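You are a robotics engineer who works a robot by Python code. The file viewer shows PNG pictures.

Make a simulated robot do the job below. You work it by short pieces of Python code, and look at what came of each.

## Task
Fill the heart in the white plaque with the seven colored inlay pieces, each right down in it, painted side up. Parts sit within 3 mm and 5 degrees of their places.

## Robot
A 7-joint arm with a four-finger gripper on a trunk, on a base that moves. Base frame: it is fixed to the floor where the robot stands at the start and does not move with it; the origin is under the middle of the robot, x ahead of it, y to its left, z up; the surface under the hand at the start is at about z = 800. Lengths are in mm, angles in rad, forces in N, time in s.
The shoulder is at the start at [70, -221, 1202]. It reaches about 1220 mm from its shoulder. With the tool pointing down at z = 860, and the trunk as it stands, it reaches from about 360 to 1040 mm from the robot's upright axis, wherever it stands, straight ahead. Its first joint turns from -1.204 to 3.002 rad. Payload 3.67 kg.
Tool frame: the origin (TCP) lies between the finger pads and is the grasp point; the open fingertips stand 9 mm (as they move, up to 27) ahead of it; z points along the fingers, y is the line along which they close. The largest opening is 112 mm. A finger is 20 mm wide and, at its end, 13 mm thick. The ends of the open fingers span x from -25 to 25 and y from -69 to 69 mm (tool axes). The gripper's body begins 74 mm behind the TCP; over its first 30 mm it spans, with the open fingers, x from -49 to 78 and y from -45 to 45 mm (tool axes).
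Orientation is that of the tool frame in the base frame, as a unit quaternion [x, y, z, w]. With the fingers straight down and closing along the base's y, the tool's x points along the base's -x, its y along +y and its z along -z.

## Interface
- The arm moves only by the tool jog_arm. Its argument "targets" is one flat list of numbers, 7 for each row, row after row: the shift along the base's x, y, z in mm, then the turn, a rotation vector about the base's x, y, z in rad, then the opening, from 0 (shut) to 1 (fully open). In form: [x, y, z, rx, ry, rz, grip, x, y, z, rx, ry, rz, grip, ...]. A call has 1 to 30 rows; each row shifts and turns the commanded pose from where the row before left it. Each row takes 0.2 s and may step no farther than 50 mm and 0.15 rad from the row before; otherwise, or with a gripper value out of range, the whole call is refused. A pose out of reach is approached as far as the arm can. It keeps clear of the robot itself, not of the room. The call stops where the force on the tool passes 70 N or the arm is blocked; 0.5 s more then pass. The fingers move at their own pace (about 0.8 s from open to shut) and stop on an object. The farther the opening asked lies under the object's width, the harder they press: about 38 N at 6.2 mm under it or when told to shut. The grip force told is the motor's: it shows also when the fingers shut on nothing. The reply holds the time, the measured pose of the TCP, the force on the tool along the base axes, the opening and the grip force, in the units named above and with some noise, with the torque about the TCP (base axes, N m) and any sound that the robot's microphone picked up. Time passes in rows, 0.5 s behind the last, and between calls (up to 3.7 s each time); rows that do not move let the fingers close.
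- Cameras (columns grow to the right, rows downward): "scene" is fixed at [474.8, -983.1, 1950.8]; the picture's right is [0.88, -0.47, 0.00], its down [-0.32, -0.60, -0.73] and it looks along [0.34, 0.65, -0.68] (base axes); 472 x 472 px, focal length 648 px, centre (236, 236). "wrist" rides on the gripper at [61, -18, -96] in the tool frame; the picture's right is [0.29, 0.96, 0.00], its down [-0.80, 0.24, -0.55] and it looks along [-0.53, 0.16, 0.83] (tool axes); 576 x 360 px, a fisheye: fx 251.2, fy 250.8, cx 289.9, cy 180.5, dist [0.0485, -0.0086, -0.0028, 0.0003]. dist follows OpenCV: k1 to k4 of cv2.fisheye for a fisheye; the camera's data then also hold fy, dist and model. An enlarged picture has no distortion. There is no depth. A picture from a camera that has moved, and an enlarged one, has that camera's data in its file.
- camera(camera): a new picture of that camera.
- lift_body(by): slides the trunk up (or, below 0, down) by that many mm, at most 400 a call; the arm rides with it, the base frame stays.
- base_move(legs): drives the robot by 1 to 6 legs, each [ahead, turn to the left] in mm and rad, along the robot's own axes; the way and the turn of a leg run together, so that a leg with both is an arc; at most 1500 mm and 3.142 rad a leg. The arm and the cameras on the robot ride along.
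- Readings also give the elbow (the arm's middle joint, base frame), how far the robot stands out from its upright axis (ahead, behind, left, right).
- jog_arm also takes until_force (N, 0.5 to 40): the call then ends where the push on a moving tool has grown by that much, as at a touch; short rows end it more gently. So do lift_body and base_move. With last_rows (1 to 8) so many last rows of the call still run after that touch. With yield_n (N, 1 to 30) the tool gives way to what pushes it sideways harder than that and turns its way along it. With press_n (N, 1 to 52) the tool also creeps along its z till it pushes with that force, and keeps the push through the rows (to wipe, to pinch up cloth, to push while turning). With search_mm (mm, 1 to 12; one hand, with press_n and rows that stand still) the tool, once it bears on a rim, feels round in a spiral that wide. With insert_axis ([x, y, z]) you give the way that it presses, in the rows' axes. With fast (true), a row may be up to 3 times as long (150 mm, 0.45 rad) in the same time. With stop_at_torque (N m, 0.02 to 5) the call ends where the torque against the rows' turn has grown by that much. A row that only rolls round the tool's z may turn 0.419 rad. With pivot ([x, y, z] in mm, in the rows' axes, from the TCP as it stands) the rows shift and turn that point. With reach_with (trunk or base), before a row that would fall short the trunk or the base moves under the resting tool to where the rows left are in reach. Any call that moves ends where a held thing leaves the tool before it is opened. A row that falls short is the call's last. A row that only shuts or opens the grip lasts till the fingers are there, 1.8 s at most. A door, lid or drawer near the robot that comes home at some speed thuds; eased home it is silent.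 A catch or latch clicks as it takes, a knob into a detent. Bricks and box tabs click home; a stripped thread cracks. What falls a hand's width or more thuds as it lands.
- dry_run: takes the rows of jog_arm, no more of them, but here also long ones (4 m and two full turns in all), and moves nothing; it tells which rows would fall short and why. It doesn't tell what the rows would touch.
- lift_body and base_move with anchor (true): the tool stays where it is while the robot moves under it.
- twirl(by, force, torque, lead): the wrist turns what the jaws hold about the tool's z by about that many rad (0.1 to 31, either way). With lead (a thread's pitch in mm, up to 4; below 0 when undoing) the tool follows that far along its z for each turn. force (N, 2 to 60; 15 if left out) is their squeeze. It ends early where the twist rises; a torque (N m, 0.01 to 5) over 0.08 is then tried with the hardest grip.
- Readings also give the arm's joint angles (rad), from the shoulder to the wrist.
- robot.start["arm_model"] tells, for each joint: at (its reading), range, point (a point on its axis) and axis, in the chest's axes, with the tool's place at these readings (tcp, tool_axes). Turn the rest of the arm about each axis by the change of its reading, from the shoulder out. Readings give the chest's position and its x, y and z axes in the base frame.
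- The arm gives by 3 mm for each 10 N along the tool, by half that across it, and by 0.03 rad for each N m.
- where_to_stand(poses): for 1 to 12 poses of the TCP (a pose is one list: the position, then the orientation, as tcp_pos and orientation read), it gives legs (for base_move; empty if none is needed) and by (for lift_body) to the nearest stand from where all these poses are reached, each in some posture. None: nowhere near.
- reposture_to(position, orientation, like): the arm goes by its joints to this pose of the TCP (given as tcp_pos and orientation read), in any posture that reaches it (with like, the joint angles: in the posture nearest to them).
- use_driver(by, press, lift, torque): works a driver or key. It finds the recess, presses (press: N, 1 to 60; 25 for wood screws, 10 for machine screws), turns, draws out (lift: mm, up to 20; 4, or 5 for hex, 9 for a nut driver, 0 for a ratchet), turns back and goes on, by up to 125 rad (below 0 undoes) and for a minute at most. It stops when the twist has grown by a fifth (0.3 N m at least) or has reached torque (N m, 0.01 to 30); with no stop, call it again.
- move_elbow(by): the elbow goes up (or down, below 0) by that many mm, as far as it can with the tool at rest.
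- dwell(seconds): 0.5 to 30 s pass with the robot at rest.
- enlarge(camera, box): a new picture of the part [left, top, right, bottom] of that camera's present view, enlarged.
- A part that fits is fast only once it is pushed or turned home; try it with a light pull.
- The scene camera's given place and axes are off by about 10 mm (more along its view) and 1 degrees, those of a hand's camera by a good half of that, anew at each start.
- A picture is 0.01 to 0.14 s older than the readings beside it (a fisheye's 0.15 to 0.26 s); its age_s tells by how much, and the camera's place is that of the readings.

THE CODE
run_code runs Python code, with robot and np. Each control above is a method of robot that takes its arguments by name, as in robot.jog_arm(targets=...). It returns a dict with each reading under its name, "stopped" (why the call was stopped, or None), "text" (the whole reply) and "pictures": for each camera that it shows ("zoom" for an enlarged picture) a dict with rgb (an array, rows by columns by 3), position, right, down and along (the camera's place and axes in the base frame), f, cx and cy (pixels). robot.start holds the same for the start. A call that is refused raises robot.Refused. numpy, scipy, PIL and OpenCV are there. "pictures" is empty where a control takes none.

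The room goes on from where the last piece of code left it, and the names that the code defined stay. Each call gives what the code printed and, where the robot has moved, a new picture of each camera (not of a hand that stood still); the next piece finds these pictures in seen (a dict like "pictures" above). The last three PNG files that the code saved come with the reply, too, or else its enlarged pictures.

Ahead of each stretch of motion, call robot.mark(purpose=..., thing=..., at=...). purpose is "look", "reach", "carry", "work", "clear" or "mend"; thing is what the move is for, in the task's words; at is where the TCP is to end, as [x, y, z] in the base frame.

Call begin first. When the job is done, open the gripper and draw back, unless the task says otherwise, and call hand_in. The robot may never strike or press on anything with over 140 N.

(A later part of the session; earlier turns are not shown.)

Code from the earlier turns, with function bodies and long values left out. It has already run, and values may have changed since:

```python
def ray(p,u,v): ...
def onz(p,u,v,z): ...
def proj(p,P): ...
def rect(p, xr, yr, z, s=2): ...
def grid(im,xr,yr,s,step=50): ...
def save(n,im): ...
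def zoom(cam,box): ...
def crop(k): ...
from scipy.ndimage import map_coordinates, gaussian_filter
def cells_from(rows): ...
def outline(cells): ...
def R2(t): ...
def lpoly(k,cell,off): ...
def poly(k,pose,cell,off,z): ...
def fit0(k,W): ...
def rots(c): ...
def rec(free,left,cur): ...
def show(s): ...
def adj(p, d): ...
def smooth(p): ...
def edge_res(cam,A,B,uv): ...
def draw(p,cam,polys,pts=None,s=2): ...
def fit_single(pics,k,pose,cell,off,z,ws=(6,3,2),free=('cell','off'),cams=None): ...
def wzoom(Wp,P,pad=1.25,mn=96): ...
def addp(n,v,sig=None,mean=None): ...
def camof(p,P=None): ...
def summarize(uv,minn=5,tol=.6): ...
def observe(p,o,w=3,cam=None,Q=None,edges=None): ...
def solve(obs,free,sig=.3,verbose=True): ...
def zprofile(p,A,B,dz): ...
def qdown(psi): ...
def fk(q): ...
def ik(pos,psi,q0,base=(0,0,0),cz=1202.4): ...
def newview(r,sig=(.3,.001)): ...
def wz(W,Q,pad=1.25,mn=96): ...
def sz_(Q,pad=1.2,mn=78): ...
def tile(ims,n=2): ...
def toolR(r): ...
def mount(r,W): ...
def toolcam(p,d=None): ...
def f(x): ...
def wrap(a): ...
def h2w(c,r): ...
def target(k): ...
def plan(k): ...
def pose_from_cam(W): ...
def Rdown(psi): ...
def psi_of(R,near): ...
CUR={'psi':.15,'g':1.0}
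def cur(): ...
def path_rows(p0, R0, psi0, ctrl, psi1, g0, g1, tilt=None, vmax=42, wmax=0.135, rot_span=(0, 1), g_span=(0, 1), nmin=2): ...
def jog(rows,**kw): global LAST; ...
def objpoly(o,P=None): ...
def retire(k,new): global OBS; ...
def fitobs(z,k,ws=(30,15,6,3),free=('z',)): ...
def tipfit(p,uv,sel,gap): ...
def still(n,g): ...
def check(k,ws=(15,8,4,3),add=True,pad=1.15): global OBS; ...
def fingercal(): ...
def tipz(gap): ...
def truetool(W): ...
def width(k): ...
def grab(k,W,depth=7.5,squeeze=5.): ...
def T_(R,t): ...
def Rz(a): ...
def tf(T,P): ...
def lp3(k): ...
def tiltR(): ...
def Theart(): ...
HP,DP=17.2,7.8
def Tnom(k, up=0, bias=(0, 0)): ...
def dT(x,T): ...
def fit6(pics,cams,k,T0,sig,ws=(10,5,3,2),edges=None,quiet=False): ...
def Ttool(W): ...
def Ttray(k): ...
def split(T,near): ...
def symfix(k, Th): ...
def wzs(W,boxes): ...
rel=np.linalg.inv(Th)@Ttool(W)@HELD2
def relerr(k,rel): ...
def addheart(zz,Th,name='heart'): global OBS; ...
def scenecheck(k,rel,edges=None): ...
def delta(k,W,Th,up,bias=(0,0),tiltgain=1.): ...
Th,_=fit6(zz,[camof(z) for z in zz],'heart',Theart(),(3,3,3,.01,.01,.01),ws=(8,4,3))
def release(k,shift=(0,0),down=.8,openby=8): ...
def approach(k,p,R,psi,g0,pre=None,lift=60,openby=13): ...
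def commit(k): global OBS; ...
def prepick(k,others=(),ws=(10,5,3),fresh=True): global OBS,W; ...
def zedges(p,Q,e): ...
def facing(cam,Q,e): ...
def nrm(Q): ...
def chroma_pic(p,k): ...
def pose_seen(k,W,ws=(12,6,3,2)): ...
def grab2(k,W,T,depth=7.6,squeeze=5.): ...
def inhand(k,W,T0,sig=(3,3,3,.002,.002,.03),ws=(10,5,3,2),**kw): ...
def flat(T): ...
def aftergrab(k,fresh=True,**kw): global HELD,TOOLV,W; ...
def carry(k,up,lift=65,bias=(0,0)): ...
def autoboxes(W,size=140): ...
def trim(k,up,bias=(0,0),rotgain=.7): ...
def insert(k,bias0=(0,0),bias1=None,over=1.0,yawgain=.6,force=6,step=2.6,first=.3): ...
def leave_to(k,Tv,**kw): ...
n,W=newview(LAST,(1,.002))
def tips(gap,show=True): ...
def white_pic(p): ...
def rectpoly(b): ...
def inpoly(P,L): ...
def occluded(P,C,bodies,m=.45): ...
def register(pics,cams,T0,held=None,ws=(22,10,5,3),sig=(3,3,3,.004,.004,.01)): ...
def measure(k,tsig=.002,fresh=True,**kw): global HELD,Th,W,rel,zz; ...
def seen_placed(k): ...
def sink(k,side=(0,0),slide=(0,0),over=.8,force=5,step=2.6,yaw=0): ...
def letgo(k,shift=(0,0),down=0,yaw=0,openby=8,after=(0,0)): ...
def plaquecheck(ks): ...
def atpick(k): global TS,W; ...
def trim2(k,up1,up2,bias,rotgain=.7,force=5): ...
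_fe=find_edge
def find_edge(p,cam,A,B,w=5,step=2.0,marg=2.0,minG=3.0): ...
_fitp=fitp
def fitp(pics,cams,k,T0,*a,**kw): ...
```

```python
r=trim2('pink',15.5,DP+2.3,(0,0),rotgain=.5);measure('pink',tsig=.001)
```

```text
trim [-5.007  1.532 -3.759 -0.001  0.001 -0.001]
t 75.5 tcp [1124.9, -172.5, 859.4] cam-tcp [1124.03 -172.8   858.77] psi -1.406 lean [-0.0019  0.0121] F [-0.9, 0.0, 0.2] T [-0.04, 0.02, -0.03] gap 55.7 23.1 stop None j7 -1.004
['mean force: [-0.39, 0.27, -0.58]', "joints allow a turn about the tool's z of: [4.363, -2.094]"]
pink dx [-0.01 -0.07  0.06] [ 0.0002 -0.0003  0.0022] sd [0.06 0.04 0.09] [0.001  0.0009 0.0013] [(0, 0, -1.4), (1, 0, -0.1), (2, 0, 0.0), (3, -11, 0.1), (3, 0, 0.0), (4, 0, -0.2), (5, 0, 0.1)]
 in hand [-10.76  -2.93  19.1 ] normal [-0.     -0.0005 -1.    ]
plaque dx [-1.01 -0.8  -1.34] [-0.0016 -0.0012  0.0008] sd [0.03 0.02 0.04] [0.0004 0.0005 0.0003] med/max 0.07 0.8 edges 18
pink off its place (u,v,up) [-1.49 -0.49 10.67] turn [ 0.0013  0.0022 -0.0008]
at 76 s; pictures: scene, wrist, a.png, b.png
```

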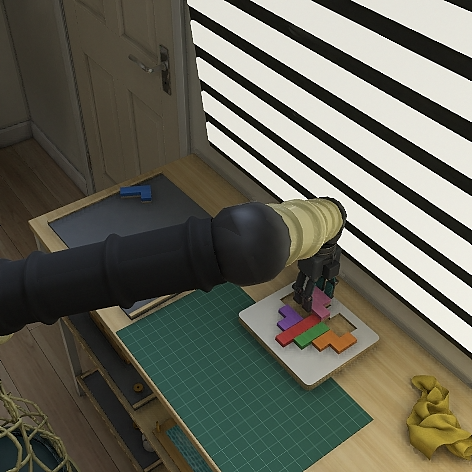

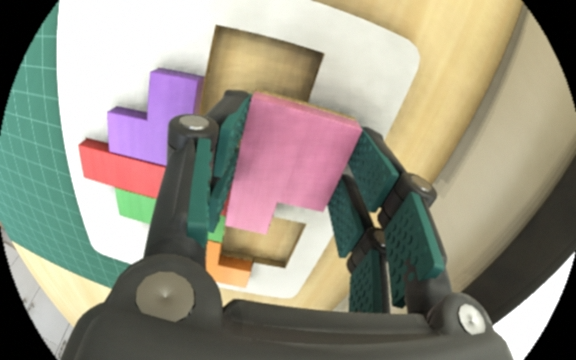

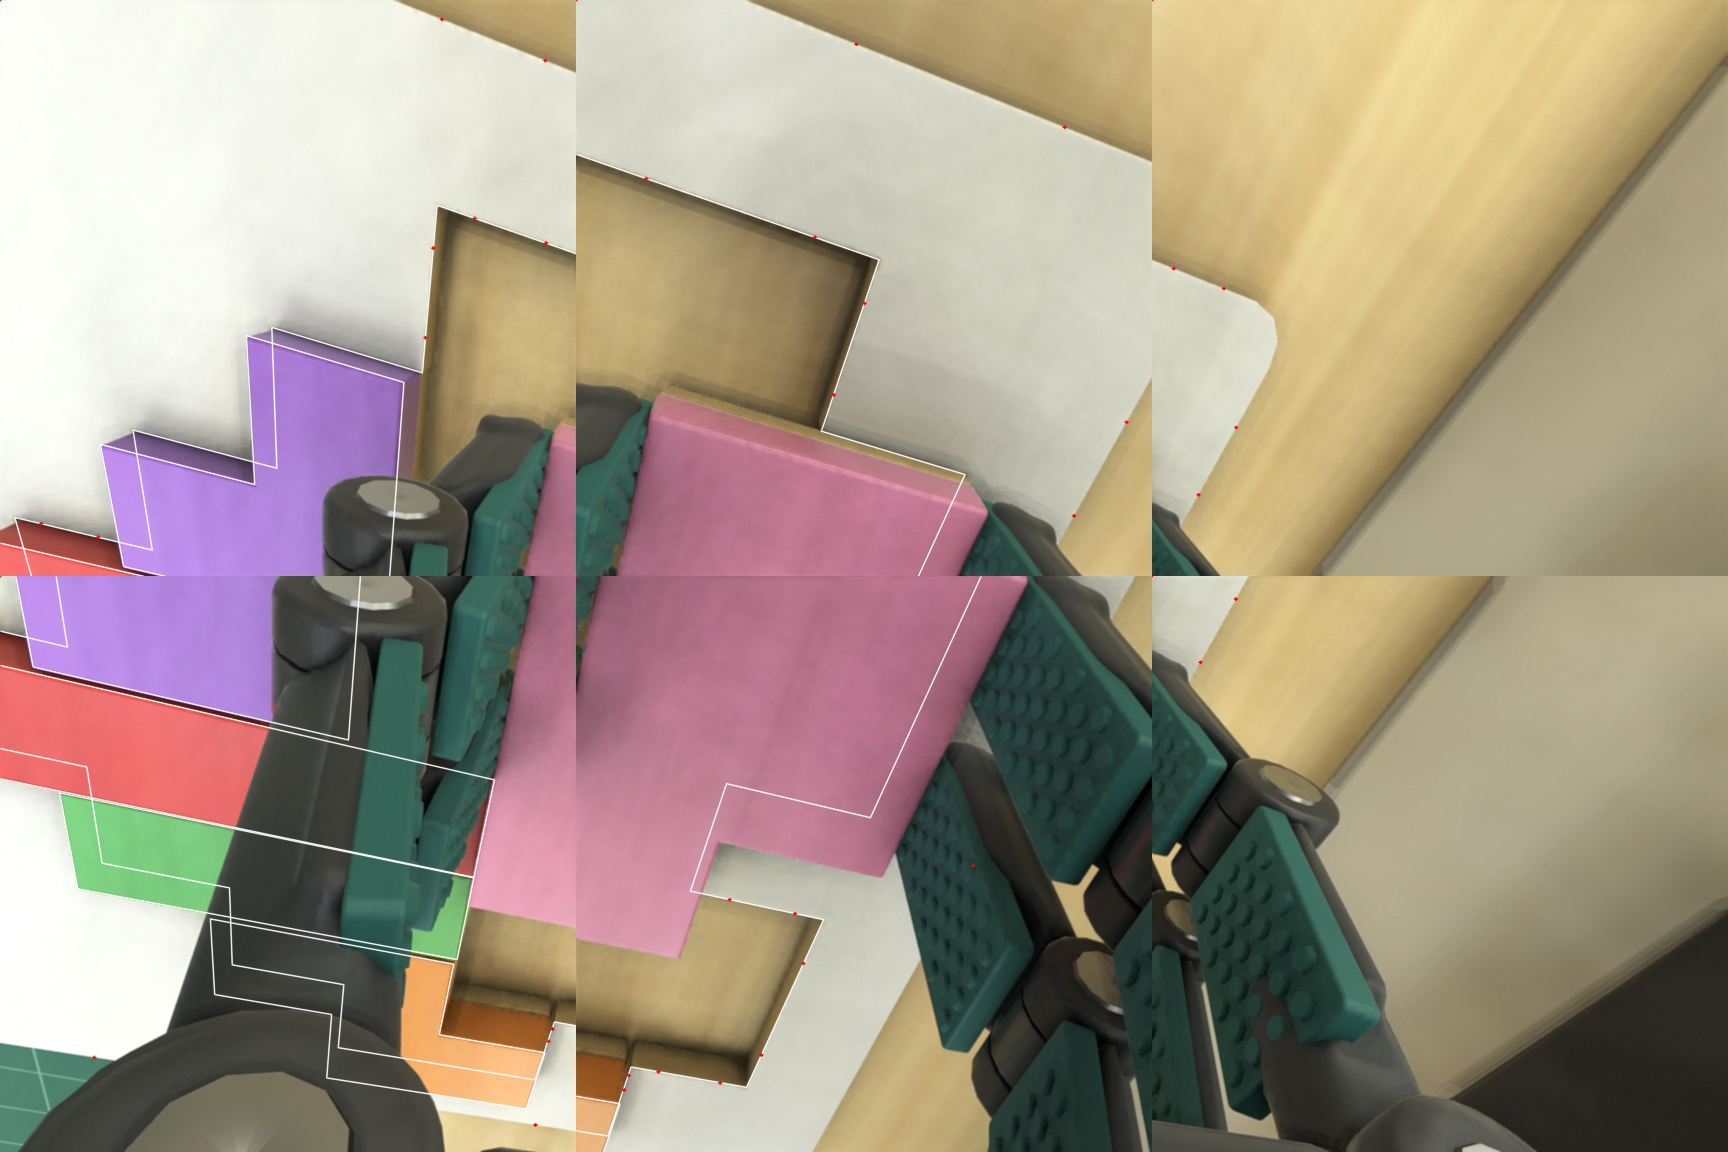

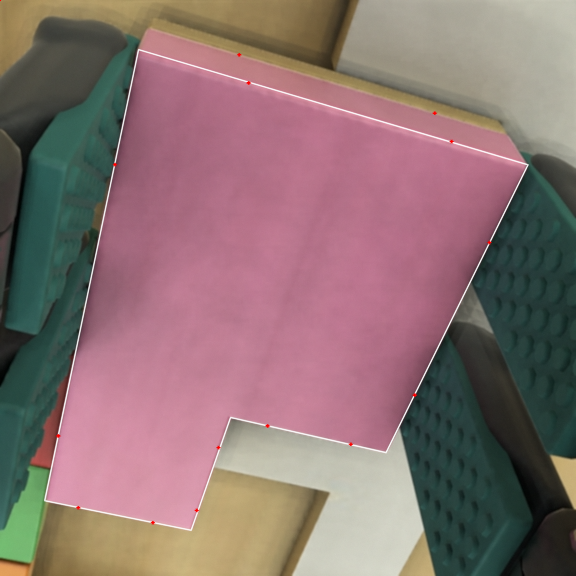

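```python
r=trim('pink',DP+1.7,(-.05,-.1),rotgain=.3);measure('pink',tsig=.001)
```

```text
trim [ 0.611 -1.319 -1.2   -0.001  0.     0.   ]
t 76.2 tcp [1124.2, -174.5, 858.3] cam-tcp [1124.61 -174.85  858.43] psi -1.4067 lean [-0.0033  0.0129] F [0.4, -0.4, -0.6] T [0.02, 0.0, 0.01] gap 55.7 23.2 stop None j7 -1.007
['mean force: [-0.01, -0.07, -0.47]', "joints allow a turn about the tool's z of: [4.363, -2.094]"]
pink dx [ 0.01 -0.06 -0.01] [ 0.0003 -0.0002  0.0022] sd [0.07 0.04 0.1 ] [0.001  0.0009 0.0013] [(0, 0, -0.7), (1, 0, -0.2), (2, 0, 0.3), (3, -11, 0.1), (3, 0, 0.0), (4, 0, -0.3), (5, 0, 0.2)]
 in hand [-10.76  -2.99  19.09] normal [ 0.0002 -0.0002 -1.    ]
plaque dx [-1.05 -0.75 -0.28] [-0.0035 -0.0002 -0.0002] sd [0.02 0.01 0.04] [0.0004 0.0005 0.0003] med/max 0.07 0.8 edges 19
pink off its place (u,v,up) [ 0.68 -0.35  9.39] turn [ 0.0012  0.0024 -0.0027]
at 76 s; pictures: scene, wrist, a.png, b.png
```

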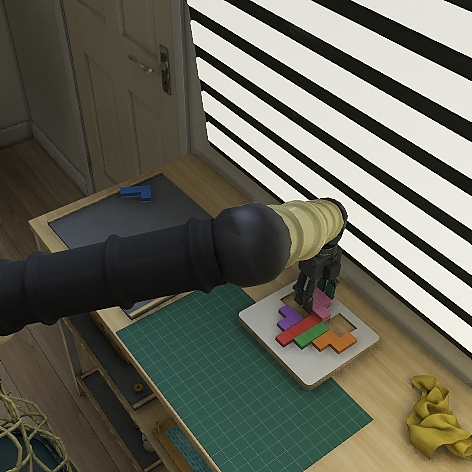

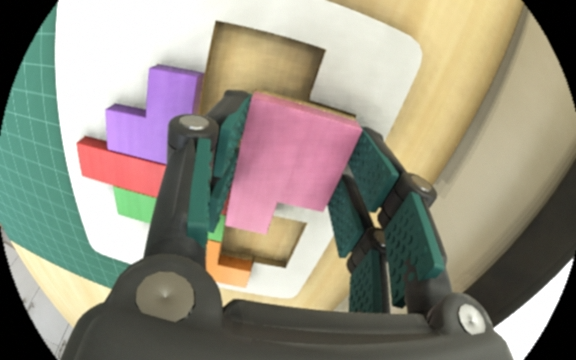

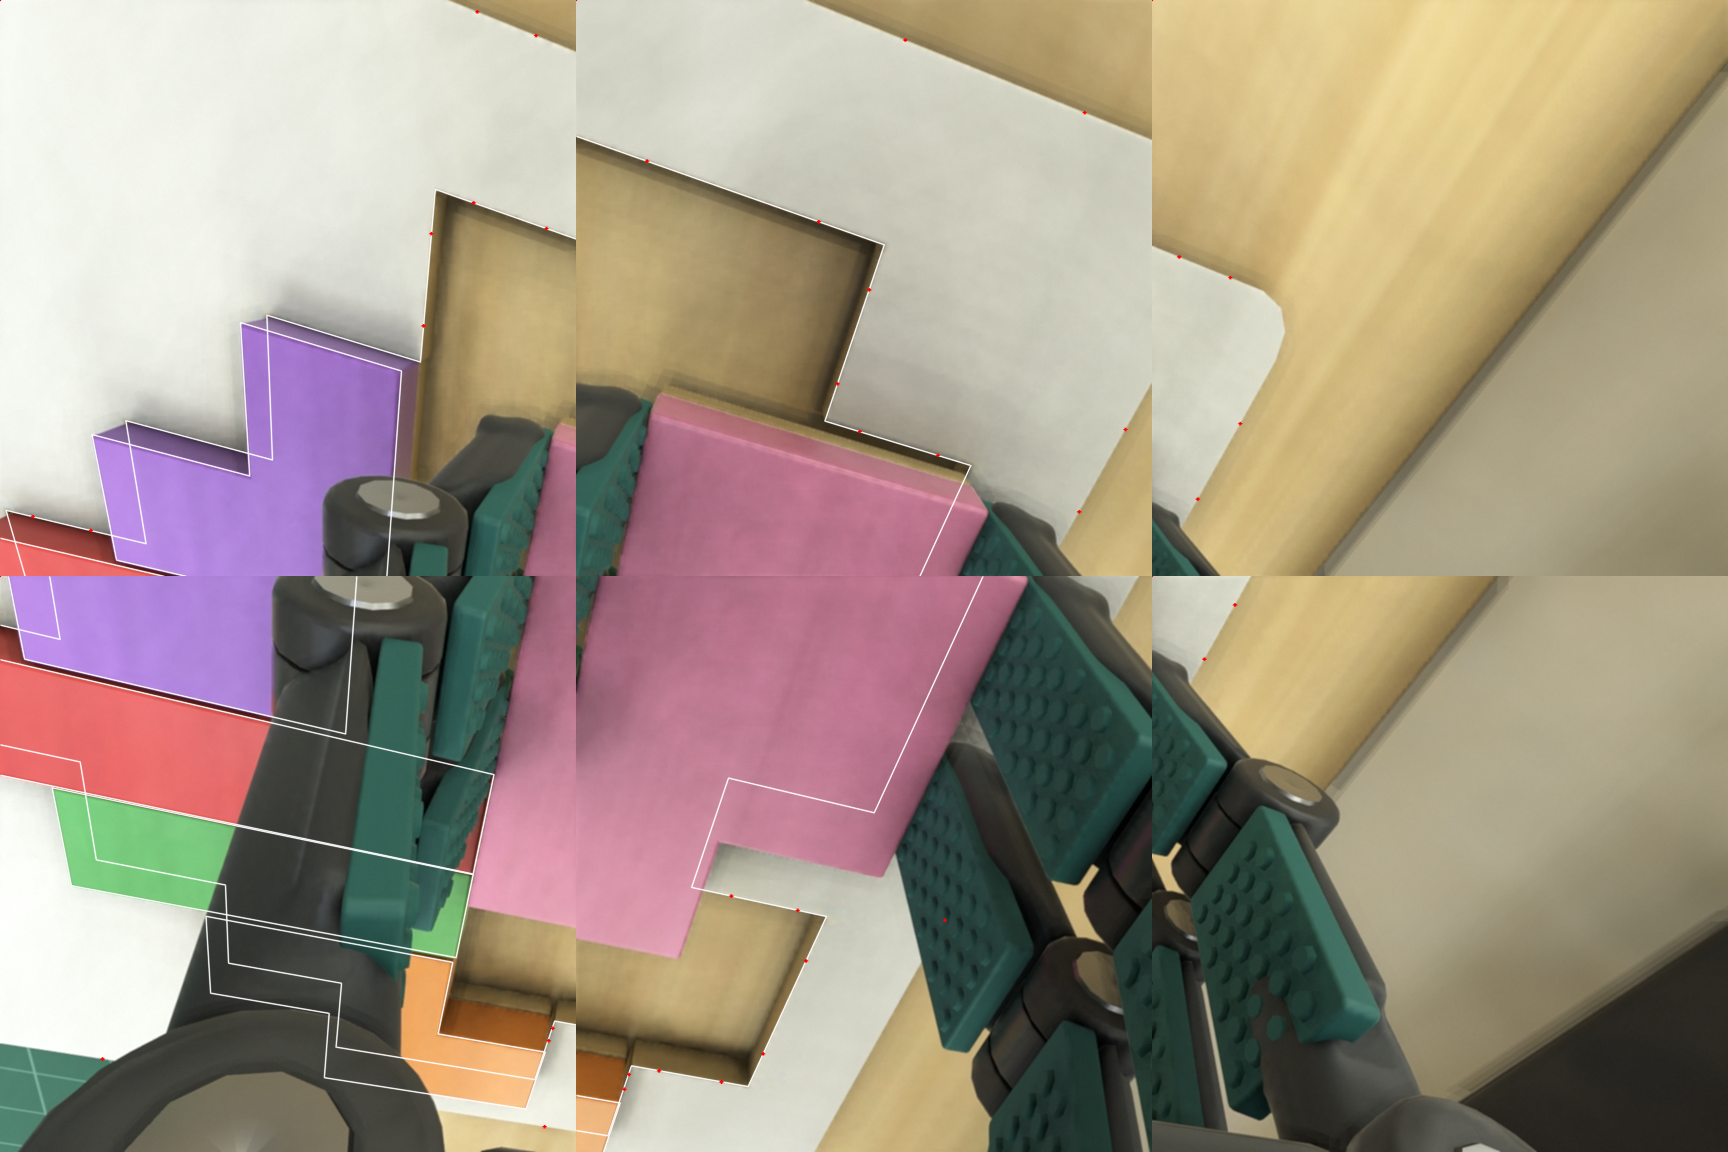

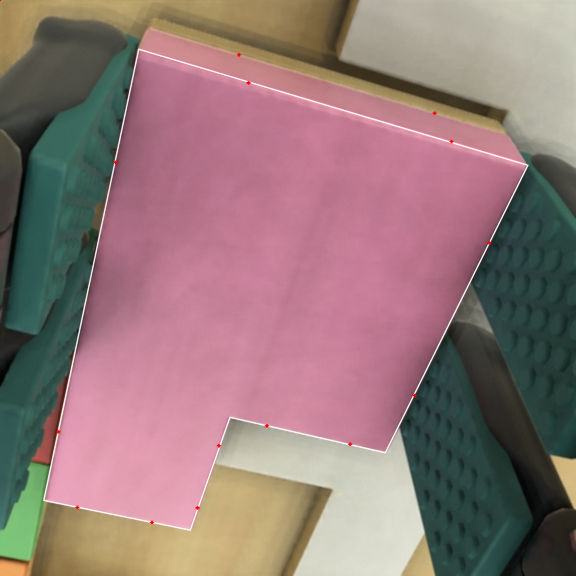

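```python
def sink(k,side=(0,0),slide=(0,0),over=.6,force=5,step=2.6,yaw=0,pre=False):
    up=rel[2,3]-Tnom(k)[2,3];g=CUR['g'];nz=Th[:3,2];U=Th[:3,:2]
    rows=[np.r_[U@np.array(side,float)-nz*.4,0,0,yaw,g]];rest=up-.4-1.6;n=int(np.ceil(rest/step))
    rows+=[np.r_[-nz*rest/n,0,0,0,g] for i in range(n)]
    rows.append(np.r_[U@np.array(slide,float)-nz*.4,0,0,0,g]);rows.append(np.r_[-nz*(1.2+over),0,0,0,g])
    return jog(np.vstack([rows,still(2,g)]),until_force=force)
r=sink('pink',side=(-.6,.1),slide=(-.1,.5),over=.3);measure('pink',tsig=.001)
```

```text
t 78.0 tcp [1123.8, -172.9, 848.2] cam-tcp [1124.68 -174.03  850.16] psi -1.4044 lean [-0.0069  0.0157] F [1.7, -0.6, 3.4] T [-0.05, 0.05, 0.0] gap 55.7 22.7 stop None j7 -1.005
['mean force: [0.96, 0.06, 3.09]', "joints allow a turn about the tool's z of: [4.363, -2.094]"]
pink dx [-0.1   0.05  0.05] [ 0.0002 -0.0003  0.0012] sd [0.06 0.04 0.1 ] [0.001  0.0009 0.0014] [(0, 0, -0.5), (1, 0, -0.4), (2, 0, 0.5), (3, -11, -0.1), (3, 0, 0.6), (4, 0, -1.0), (5, 0, 0.3)]
 in hand [-10.86  -2.94  19.14] normal [ 0.0005  0.0001 -1.    ]
plaque dx [-0.87 -0.91  0.61] [-0.0019  0.0034  0.0006] sd [0.03 0.02 0.04] [0.0004 0.0006 0.0003] med/max 0.08 1.3 edges 18
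pink off its place (u,v,up) [-0.15 -0.15  0.29] turn [ 0.0009 -0.0032 -0.0026]
at 78 s; pictures: scene, wrist, a.png, b.png
```

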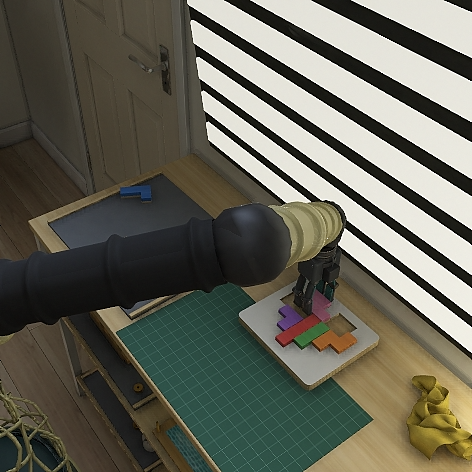

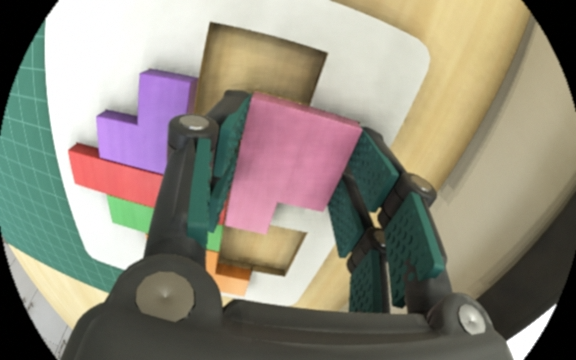

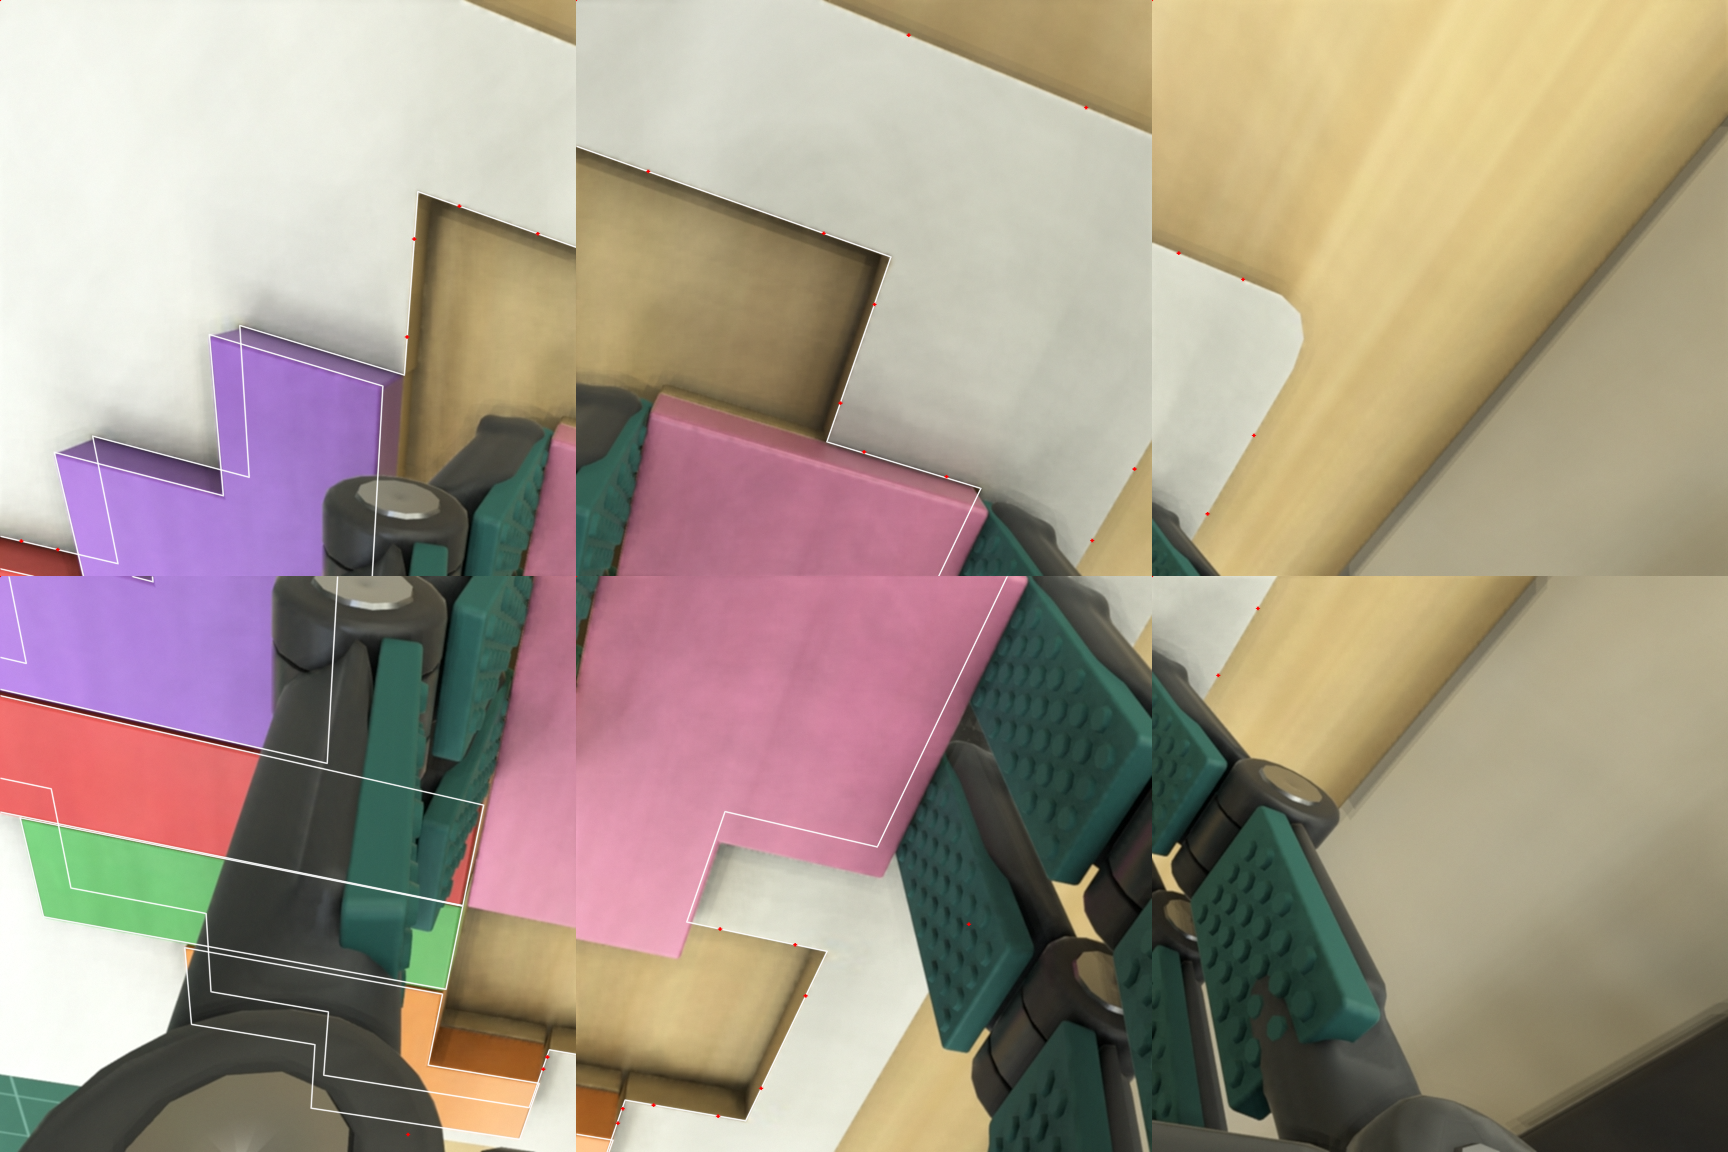

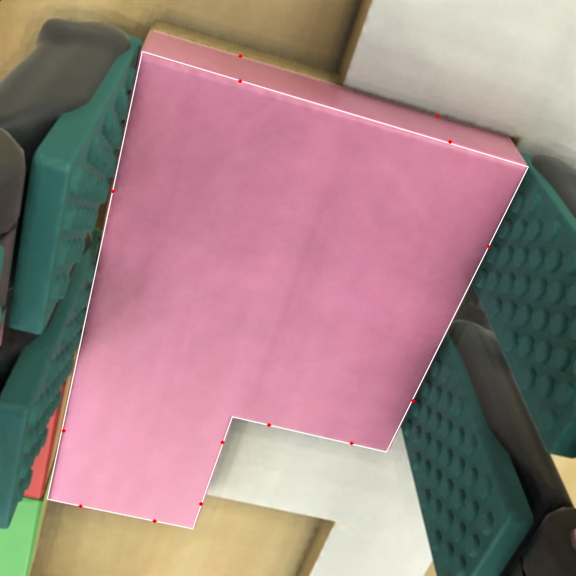

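```python
r,Tv=letgo('pink',shift=(0,.5),down=-.4,openby=8)
r=leave_to('blue',Tv,openby=12)
plaquecheck(['orange','red','green','purple','pink']);atpick('blue')
```

```text
t 79.1 tcp [1125.5, -172.8, 847.1] cam-tcp [1125.16 -172.67  846.9 ] psi -1.4045 lean [-0.0052  0.0179] F [-0.5, -0.1, -0.6] T [0.03, -0.01, 0.02] gap 62.9 0.0 stop None j7 -1.007
['mean force: [-0.11, 0.45, 0.72]', "joints allow a turn about the tool's z of: [4.363, -2.094]"]
22 rows; to [946.32 373.35 861.95] -3.4845
t 83.6 tcp [945.2, 371.7, 859.4] cam-tcp [943.4  373.02 859.35] psi -3.485 lean [ 0.0024 -0.0009] F [0.1, -0.1, 0.7] T [0.03, -0.02, -0.04] gap 67.0 0.1 stop None j7 1.634
['mean force: [-0.41, 0.23, 0.01]', "joints allow a turn about the tool's z of: [1.571, -4.712]"]
plaque dx [-0.09 -0.02  0.  ] [-0.0001  0.     -0.0006] sd [0.02 0.02 0.01] [0.0002 0.0002 0.0003] med/max 0.04 0.2 edges 54
orange off its place (u,v,up) [ 0.27 -0.52  0.44] turn [-0.0001  0.      0.0002]
red off its place (u,v,up) [-0.15  0.03  0.45] turn [ 0.0001  0.0001 -0.0014]
green off its place (u,v,up) [-0.7  -0.08  0.45] turn [-0.0001  0.      0.0019]
purple off its place (u,v,up) [-0.71 -0.48  0.44] turn [-0.0001 -0.      0.0005]
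pink off its place (u,v,up) [-0.21 -0.01  0.45] turn [ 0.     -0.0001  0.0022]
blue dx [-2.21  0.35 -1.62] [-0.0004 -0.0002  0.0014] sd [0.09 0.03 0.13] [0.0017 0.0016 0.0014] [(0, 0, -0.2), (1, 0, 0.4), (2, 0, -0.0), (3, 0, -0.0), (4, -11, -0.4), (4, 0, 1.5), (5, 0, 0.4)]
tool [943.4  373.02 859.35] plan (array([946.3245, 373.3507]), np.float64(-3.4845410794663962))
at 84 s; pictures: scene, wrist, b.png, a.png
```

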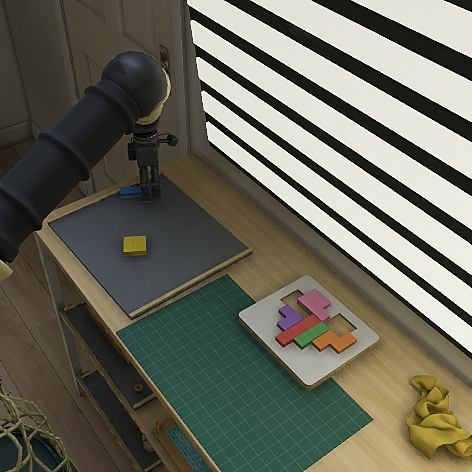

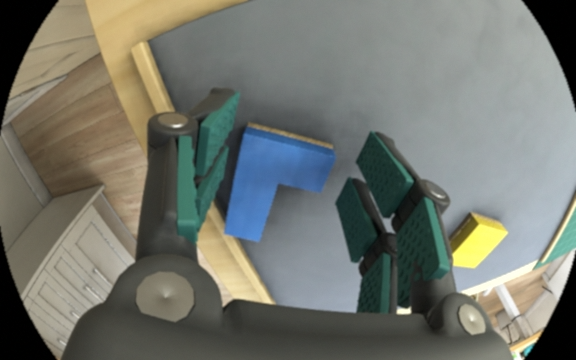

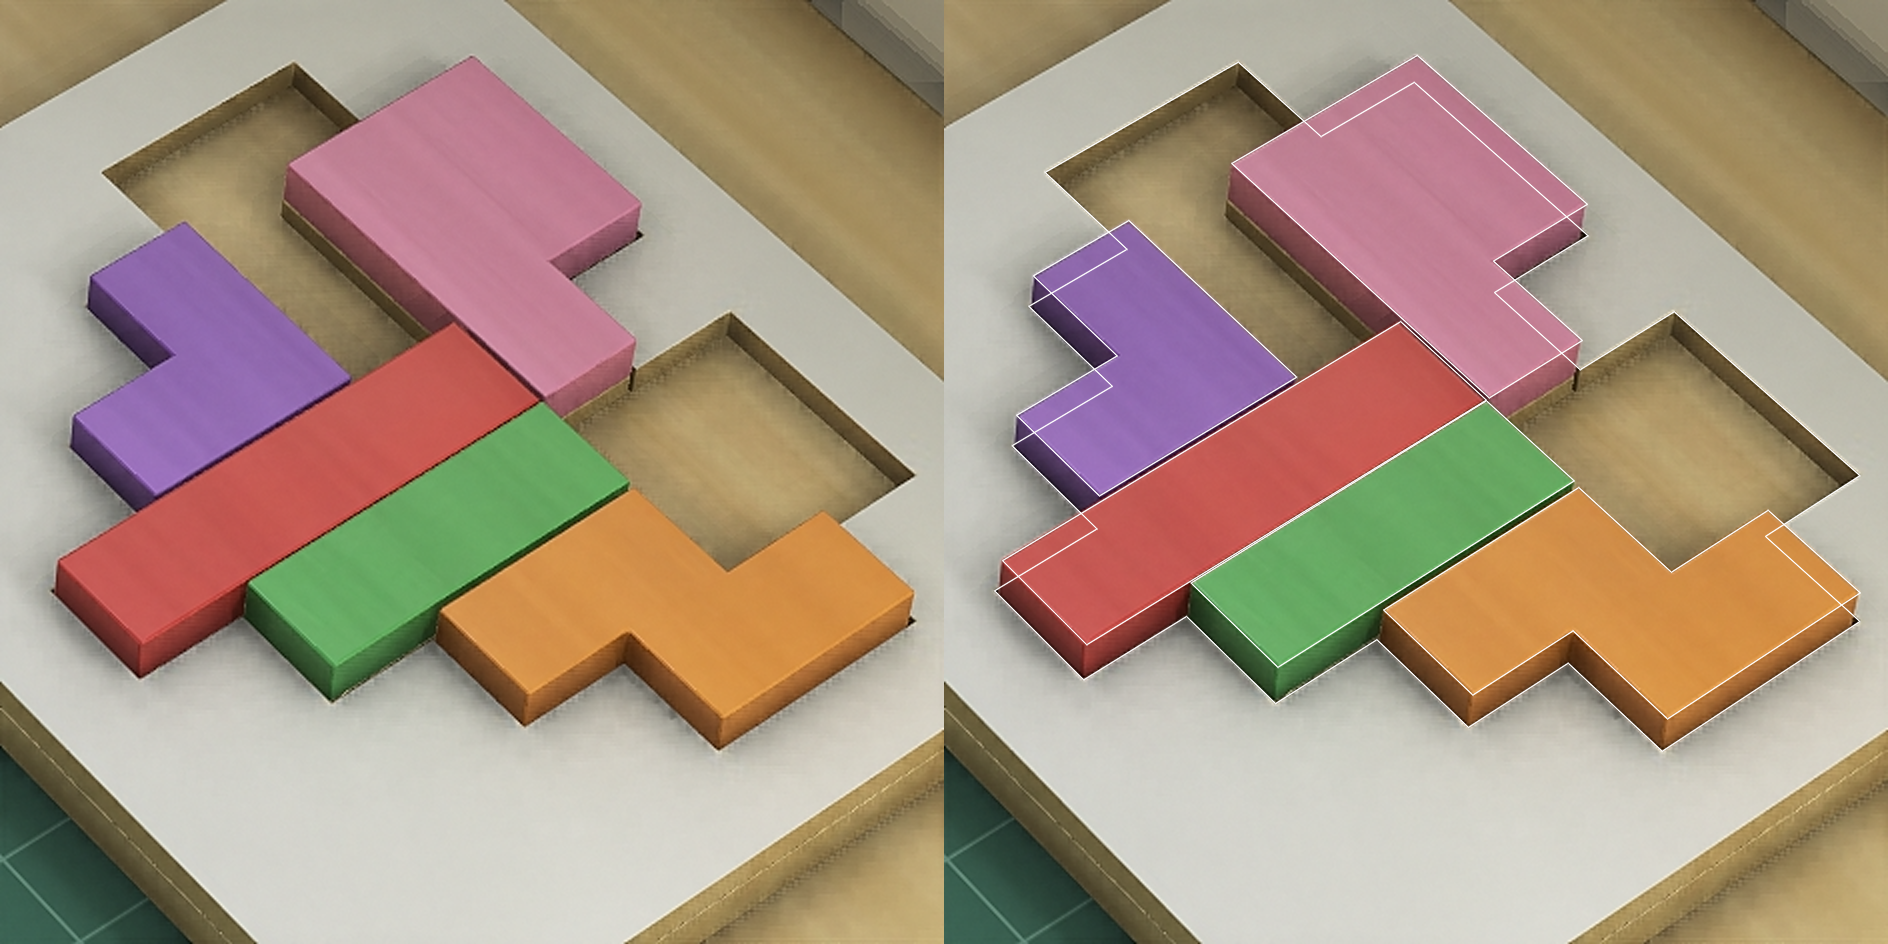

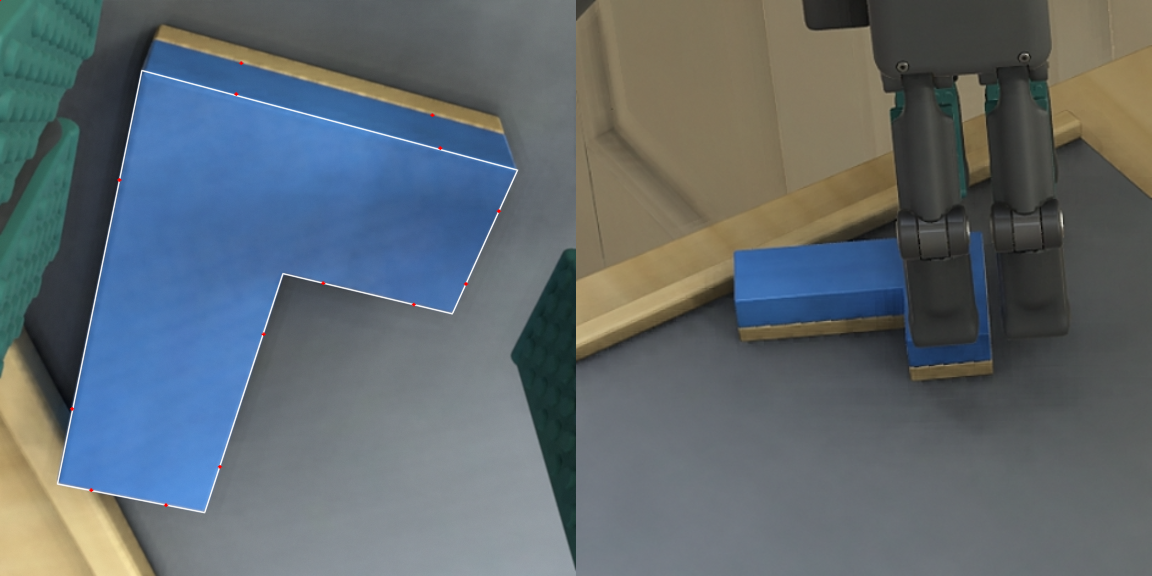

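```python
r=grab2('blue',W,TS,depth=7.8,squeeze=6);aftergrab('blue')
```

```text
from [943.4  373.02 859.35] -3.485 to [944.14 373.75 842.21] -3.4831
t 85.4 tcp [946.6, 373.9, 841.8] cam-tcp [946.05 374.64 843.36] psi -3.4867 lean [0.0046 0.0007] F [-0.8, -0.4, 0.1] T [0.04, 0.02, 0.01] gap 55.5 29.9 stop None j7 1.634
['mean force: [-0.12, 0.07, 0.24]', "joints allow a turn about the tool's z of: [1.571, -4.712]"]
blue dx [-0.78 -1.22  0.4 ] [-0.0006  0.0015 -0.0055] sd [0.09 0.04 0.12] [0.0019 0.0014 0.0015] [(0, 0, -0.5), (1, 0, 0.4), (2, 0, 0.1), (3, 0, 0.0), (4, -11, -0.3), (4, 0, 1.3), (5, 0, 0.5)]
 in hand [-35.91  -6.95  17.81] normal [-0.0015 -0.0006 -1.    ]
fingertips under the top by 7.74 tool by sight [946.28 373.12 843.8 ]
at 85 s; pictures: scene, wrist, a.png
```

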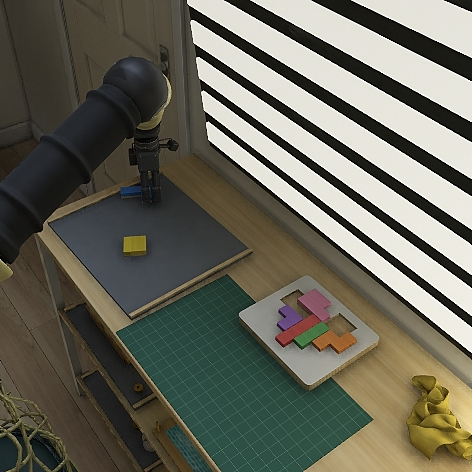

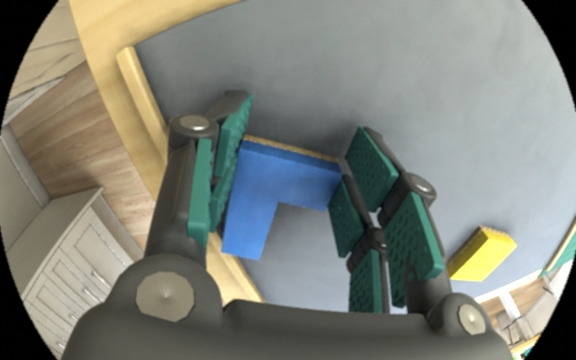

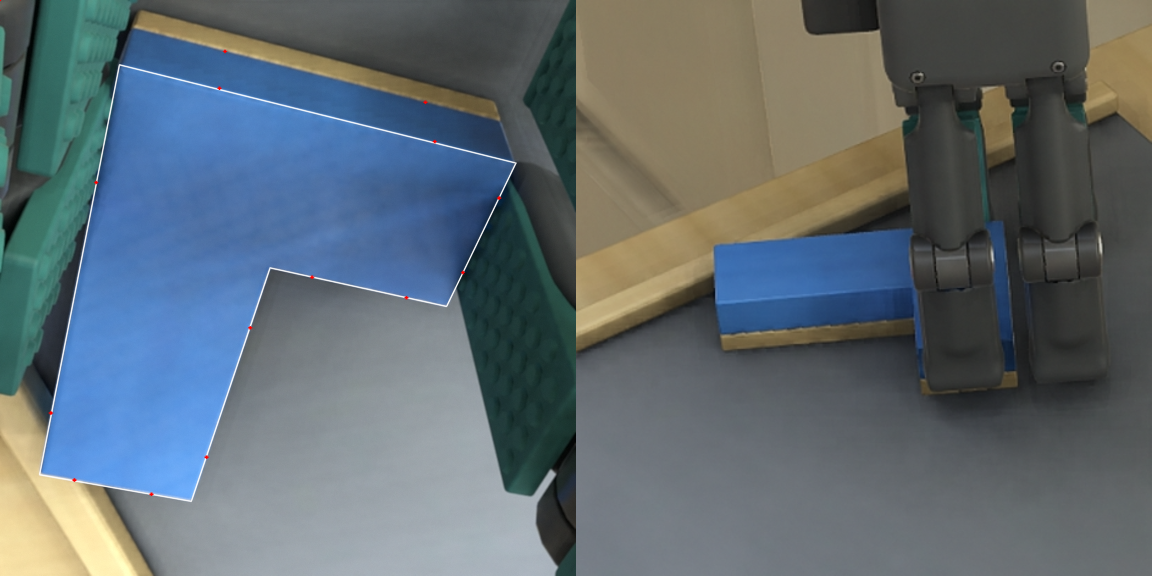

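```python
r=carry('blue',HP+6,bias=(-1.5,-.2))
measure('blue',tsig=.01)
```

```text
23 rows; to [1089.23 -122.67  871.69] -1.4159 [-0.0041  0.0141 -0.    ]
[[  8.21 -28.47  -3.23   0.     0.     0.13]
 [  7.97 -27.63  -7.47   0.     0.     0.01]
 [  3.22 -11.15 -16.8    0.     0.     0.  ]
 [  0.04  -0.13  -8.13   0.     0.     0.  ]]
t 90.1 tcp [1089.5, -121.7, 870.7] cam-tcp [1090.29 -122.21  870.53] psi -1.4151 lean [-0.0055  0.0143] F [0.2, 0.7, 0.3] T [0.02, 0.0, -0.01] gap 55.5 29.3 stop None j7 -0.815
['mean force: [0.3, 0.37, -0.83]', "joints allow a turn about the tool's z of: [4.363, -2.094]"]
blue dx [ 0.12 -0.12 -0.04] [ 0.0003  0.0019 -0.0015] sd [0.11 0.05 0.16] [0.0044 0.0025 0.0019] [(0, 0, -0.1), (1, 0, 0.4), (2, 0, -0.1), (3, 0, -0.1), (4, -11, -0.3), (4, 0, 0.8), (5, 0, 0.2)]
 in hand [-35.79  -7.07  17.77] normal [-0.0034 -0.0003 -1.    ]
plaque dx [-0.73 -0.78 -2.09] [ 0.0005  0.0002 -0.0002] sd [0.07 0.05 0.04] [0.0008 0.0009 0.0006] med/max 0.06 0.2 edges 14
blue off its place (u,v,up) [-2.56  1.63 24.22] turn [-0.0008 -0.      0.0025]
at 90 s; pictures: scene, wrist, a.png, b.png
```

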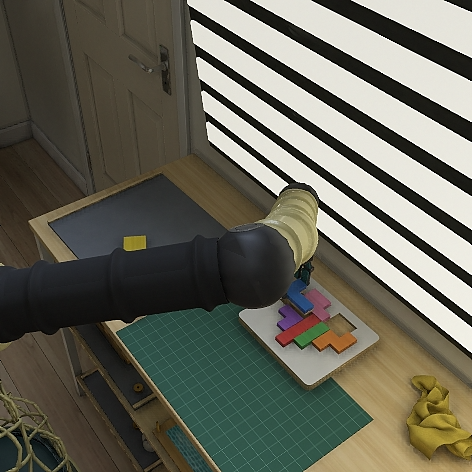

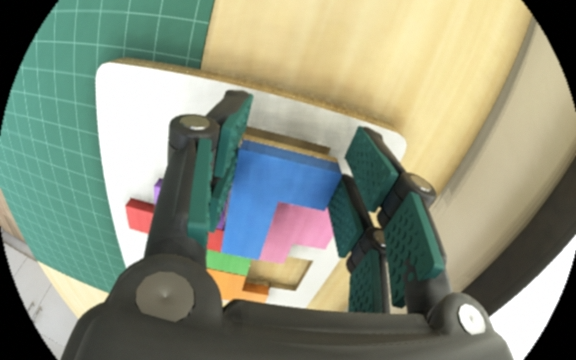

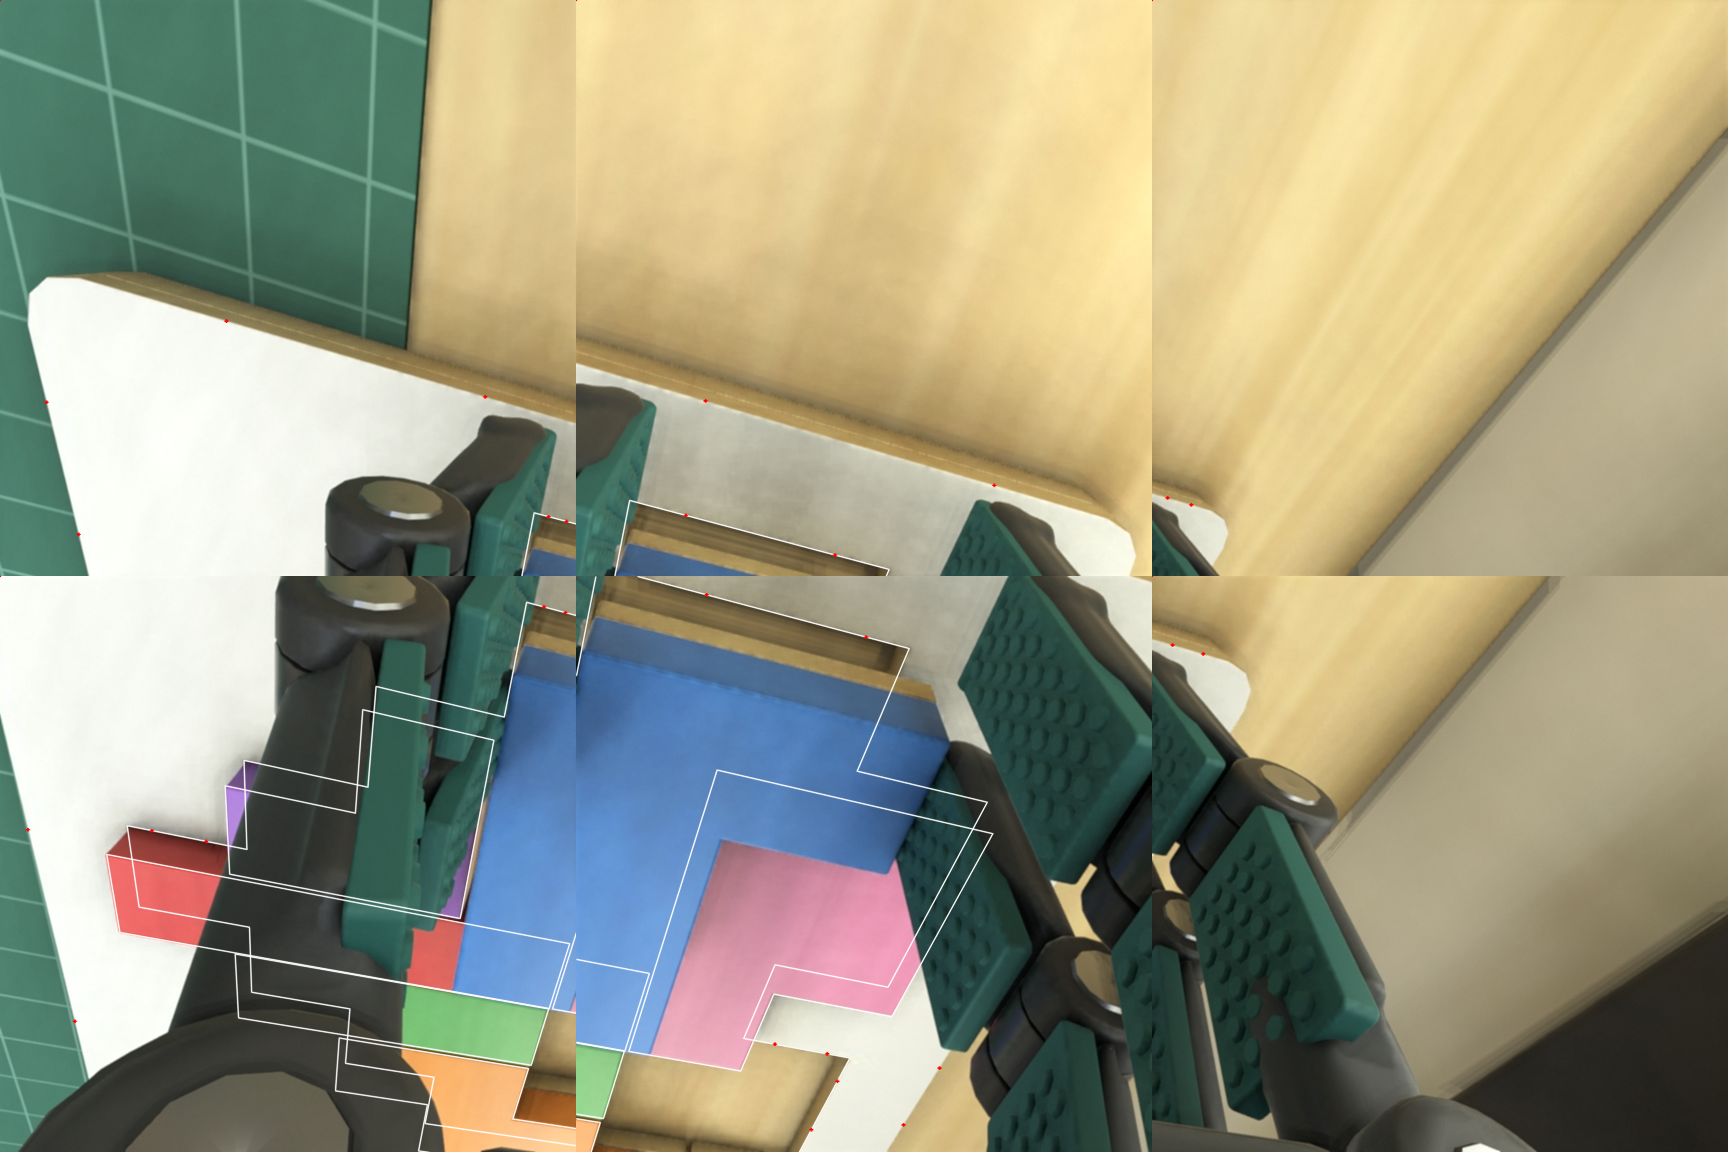

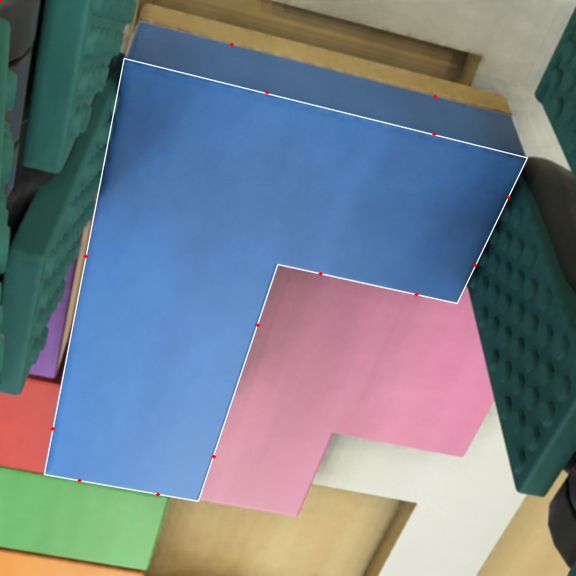

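```python
def trim(k,up,bias=(0,0),rotgain=.7,n=2):
    d=delta(k,W,Th,up,bias);d[3:]*=rotgain;print('trim',d.round(3));g=CUR['g']
    return jog(np.vstack([np.r_[d/n,g]]*n+[still(2,g)]))
r=trim('blue',HP+2.2,(-1.6,-.2),rotgain=.5);measure('blue',tsig=.001)
```

```text
trim [-1.645 -1.256 -4.791  0.    -0.    -0.001]
t 91.1 tcp [1088.7, -123.3, 866.8] cam-tcp [1088.02 -122.45  866.67] psi -1.415 lean [-0.006   0.0141] F [-0.1, -1.2, -0.7] T [-0.02, -0.02, 0.02] gap 55.5 30.1 stop None j7 -0.813
['mean force: [-0.22, -0.07, -0.43]', "joints allow a turn about the tool's z of: [4.363, -2.094]"]
blue dx [-0.12  0.06  0.17] [ 0.0002 -0.0005  0.0011] sd [0.09 0.04 0.11] [0.001  0.0009 0.0013] [(0, 0, 0.1), (1, 0, 0.1), (2, 0, -0.1), (3, 0, -0.3), (4, -11, -0.1), (4, 0, 0.4), (5, 0, -0.1)]
 in hand [-35.91  -7.01  17.94] normal [-0.0029 -0.     -1.    ]
plaque dx [-0.61  0.34 -1.07] [-0.0002  0.      0.0003] sd [0.07 0.05 0.04] [0.0008 0.0009 0.0005] med/max 0.07 1.0 edges 12
blue off its place (u,v,up) [-1.43 -0.77 19.19] turn [-0.0009 -0.0003  0.001 ]
at 91 s; pictures: scene, wrist, a.png, b.png
```

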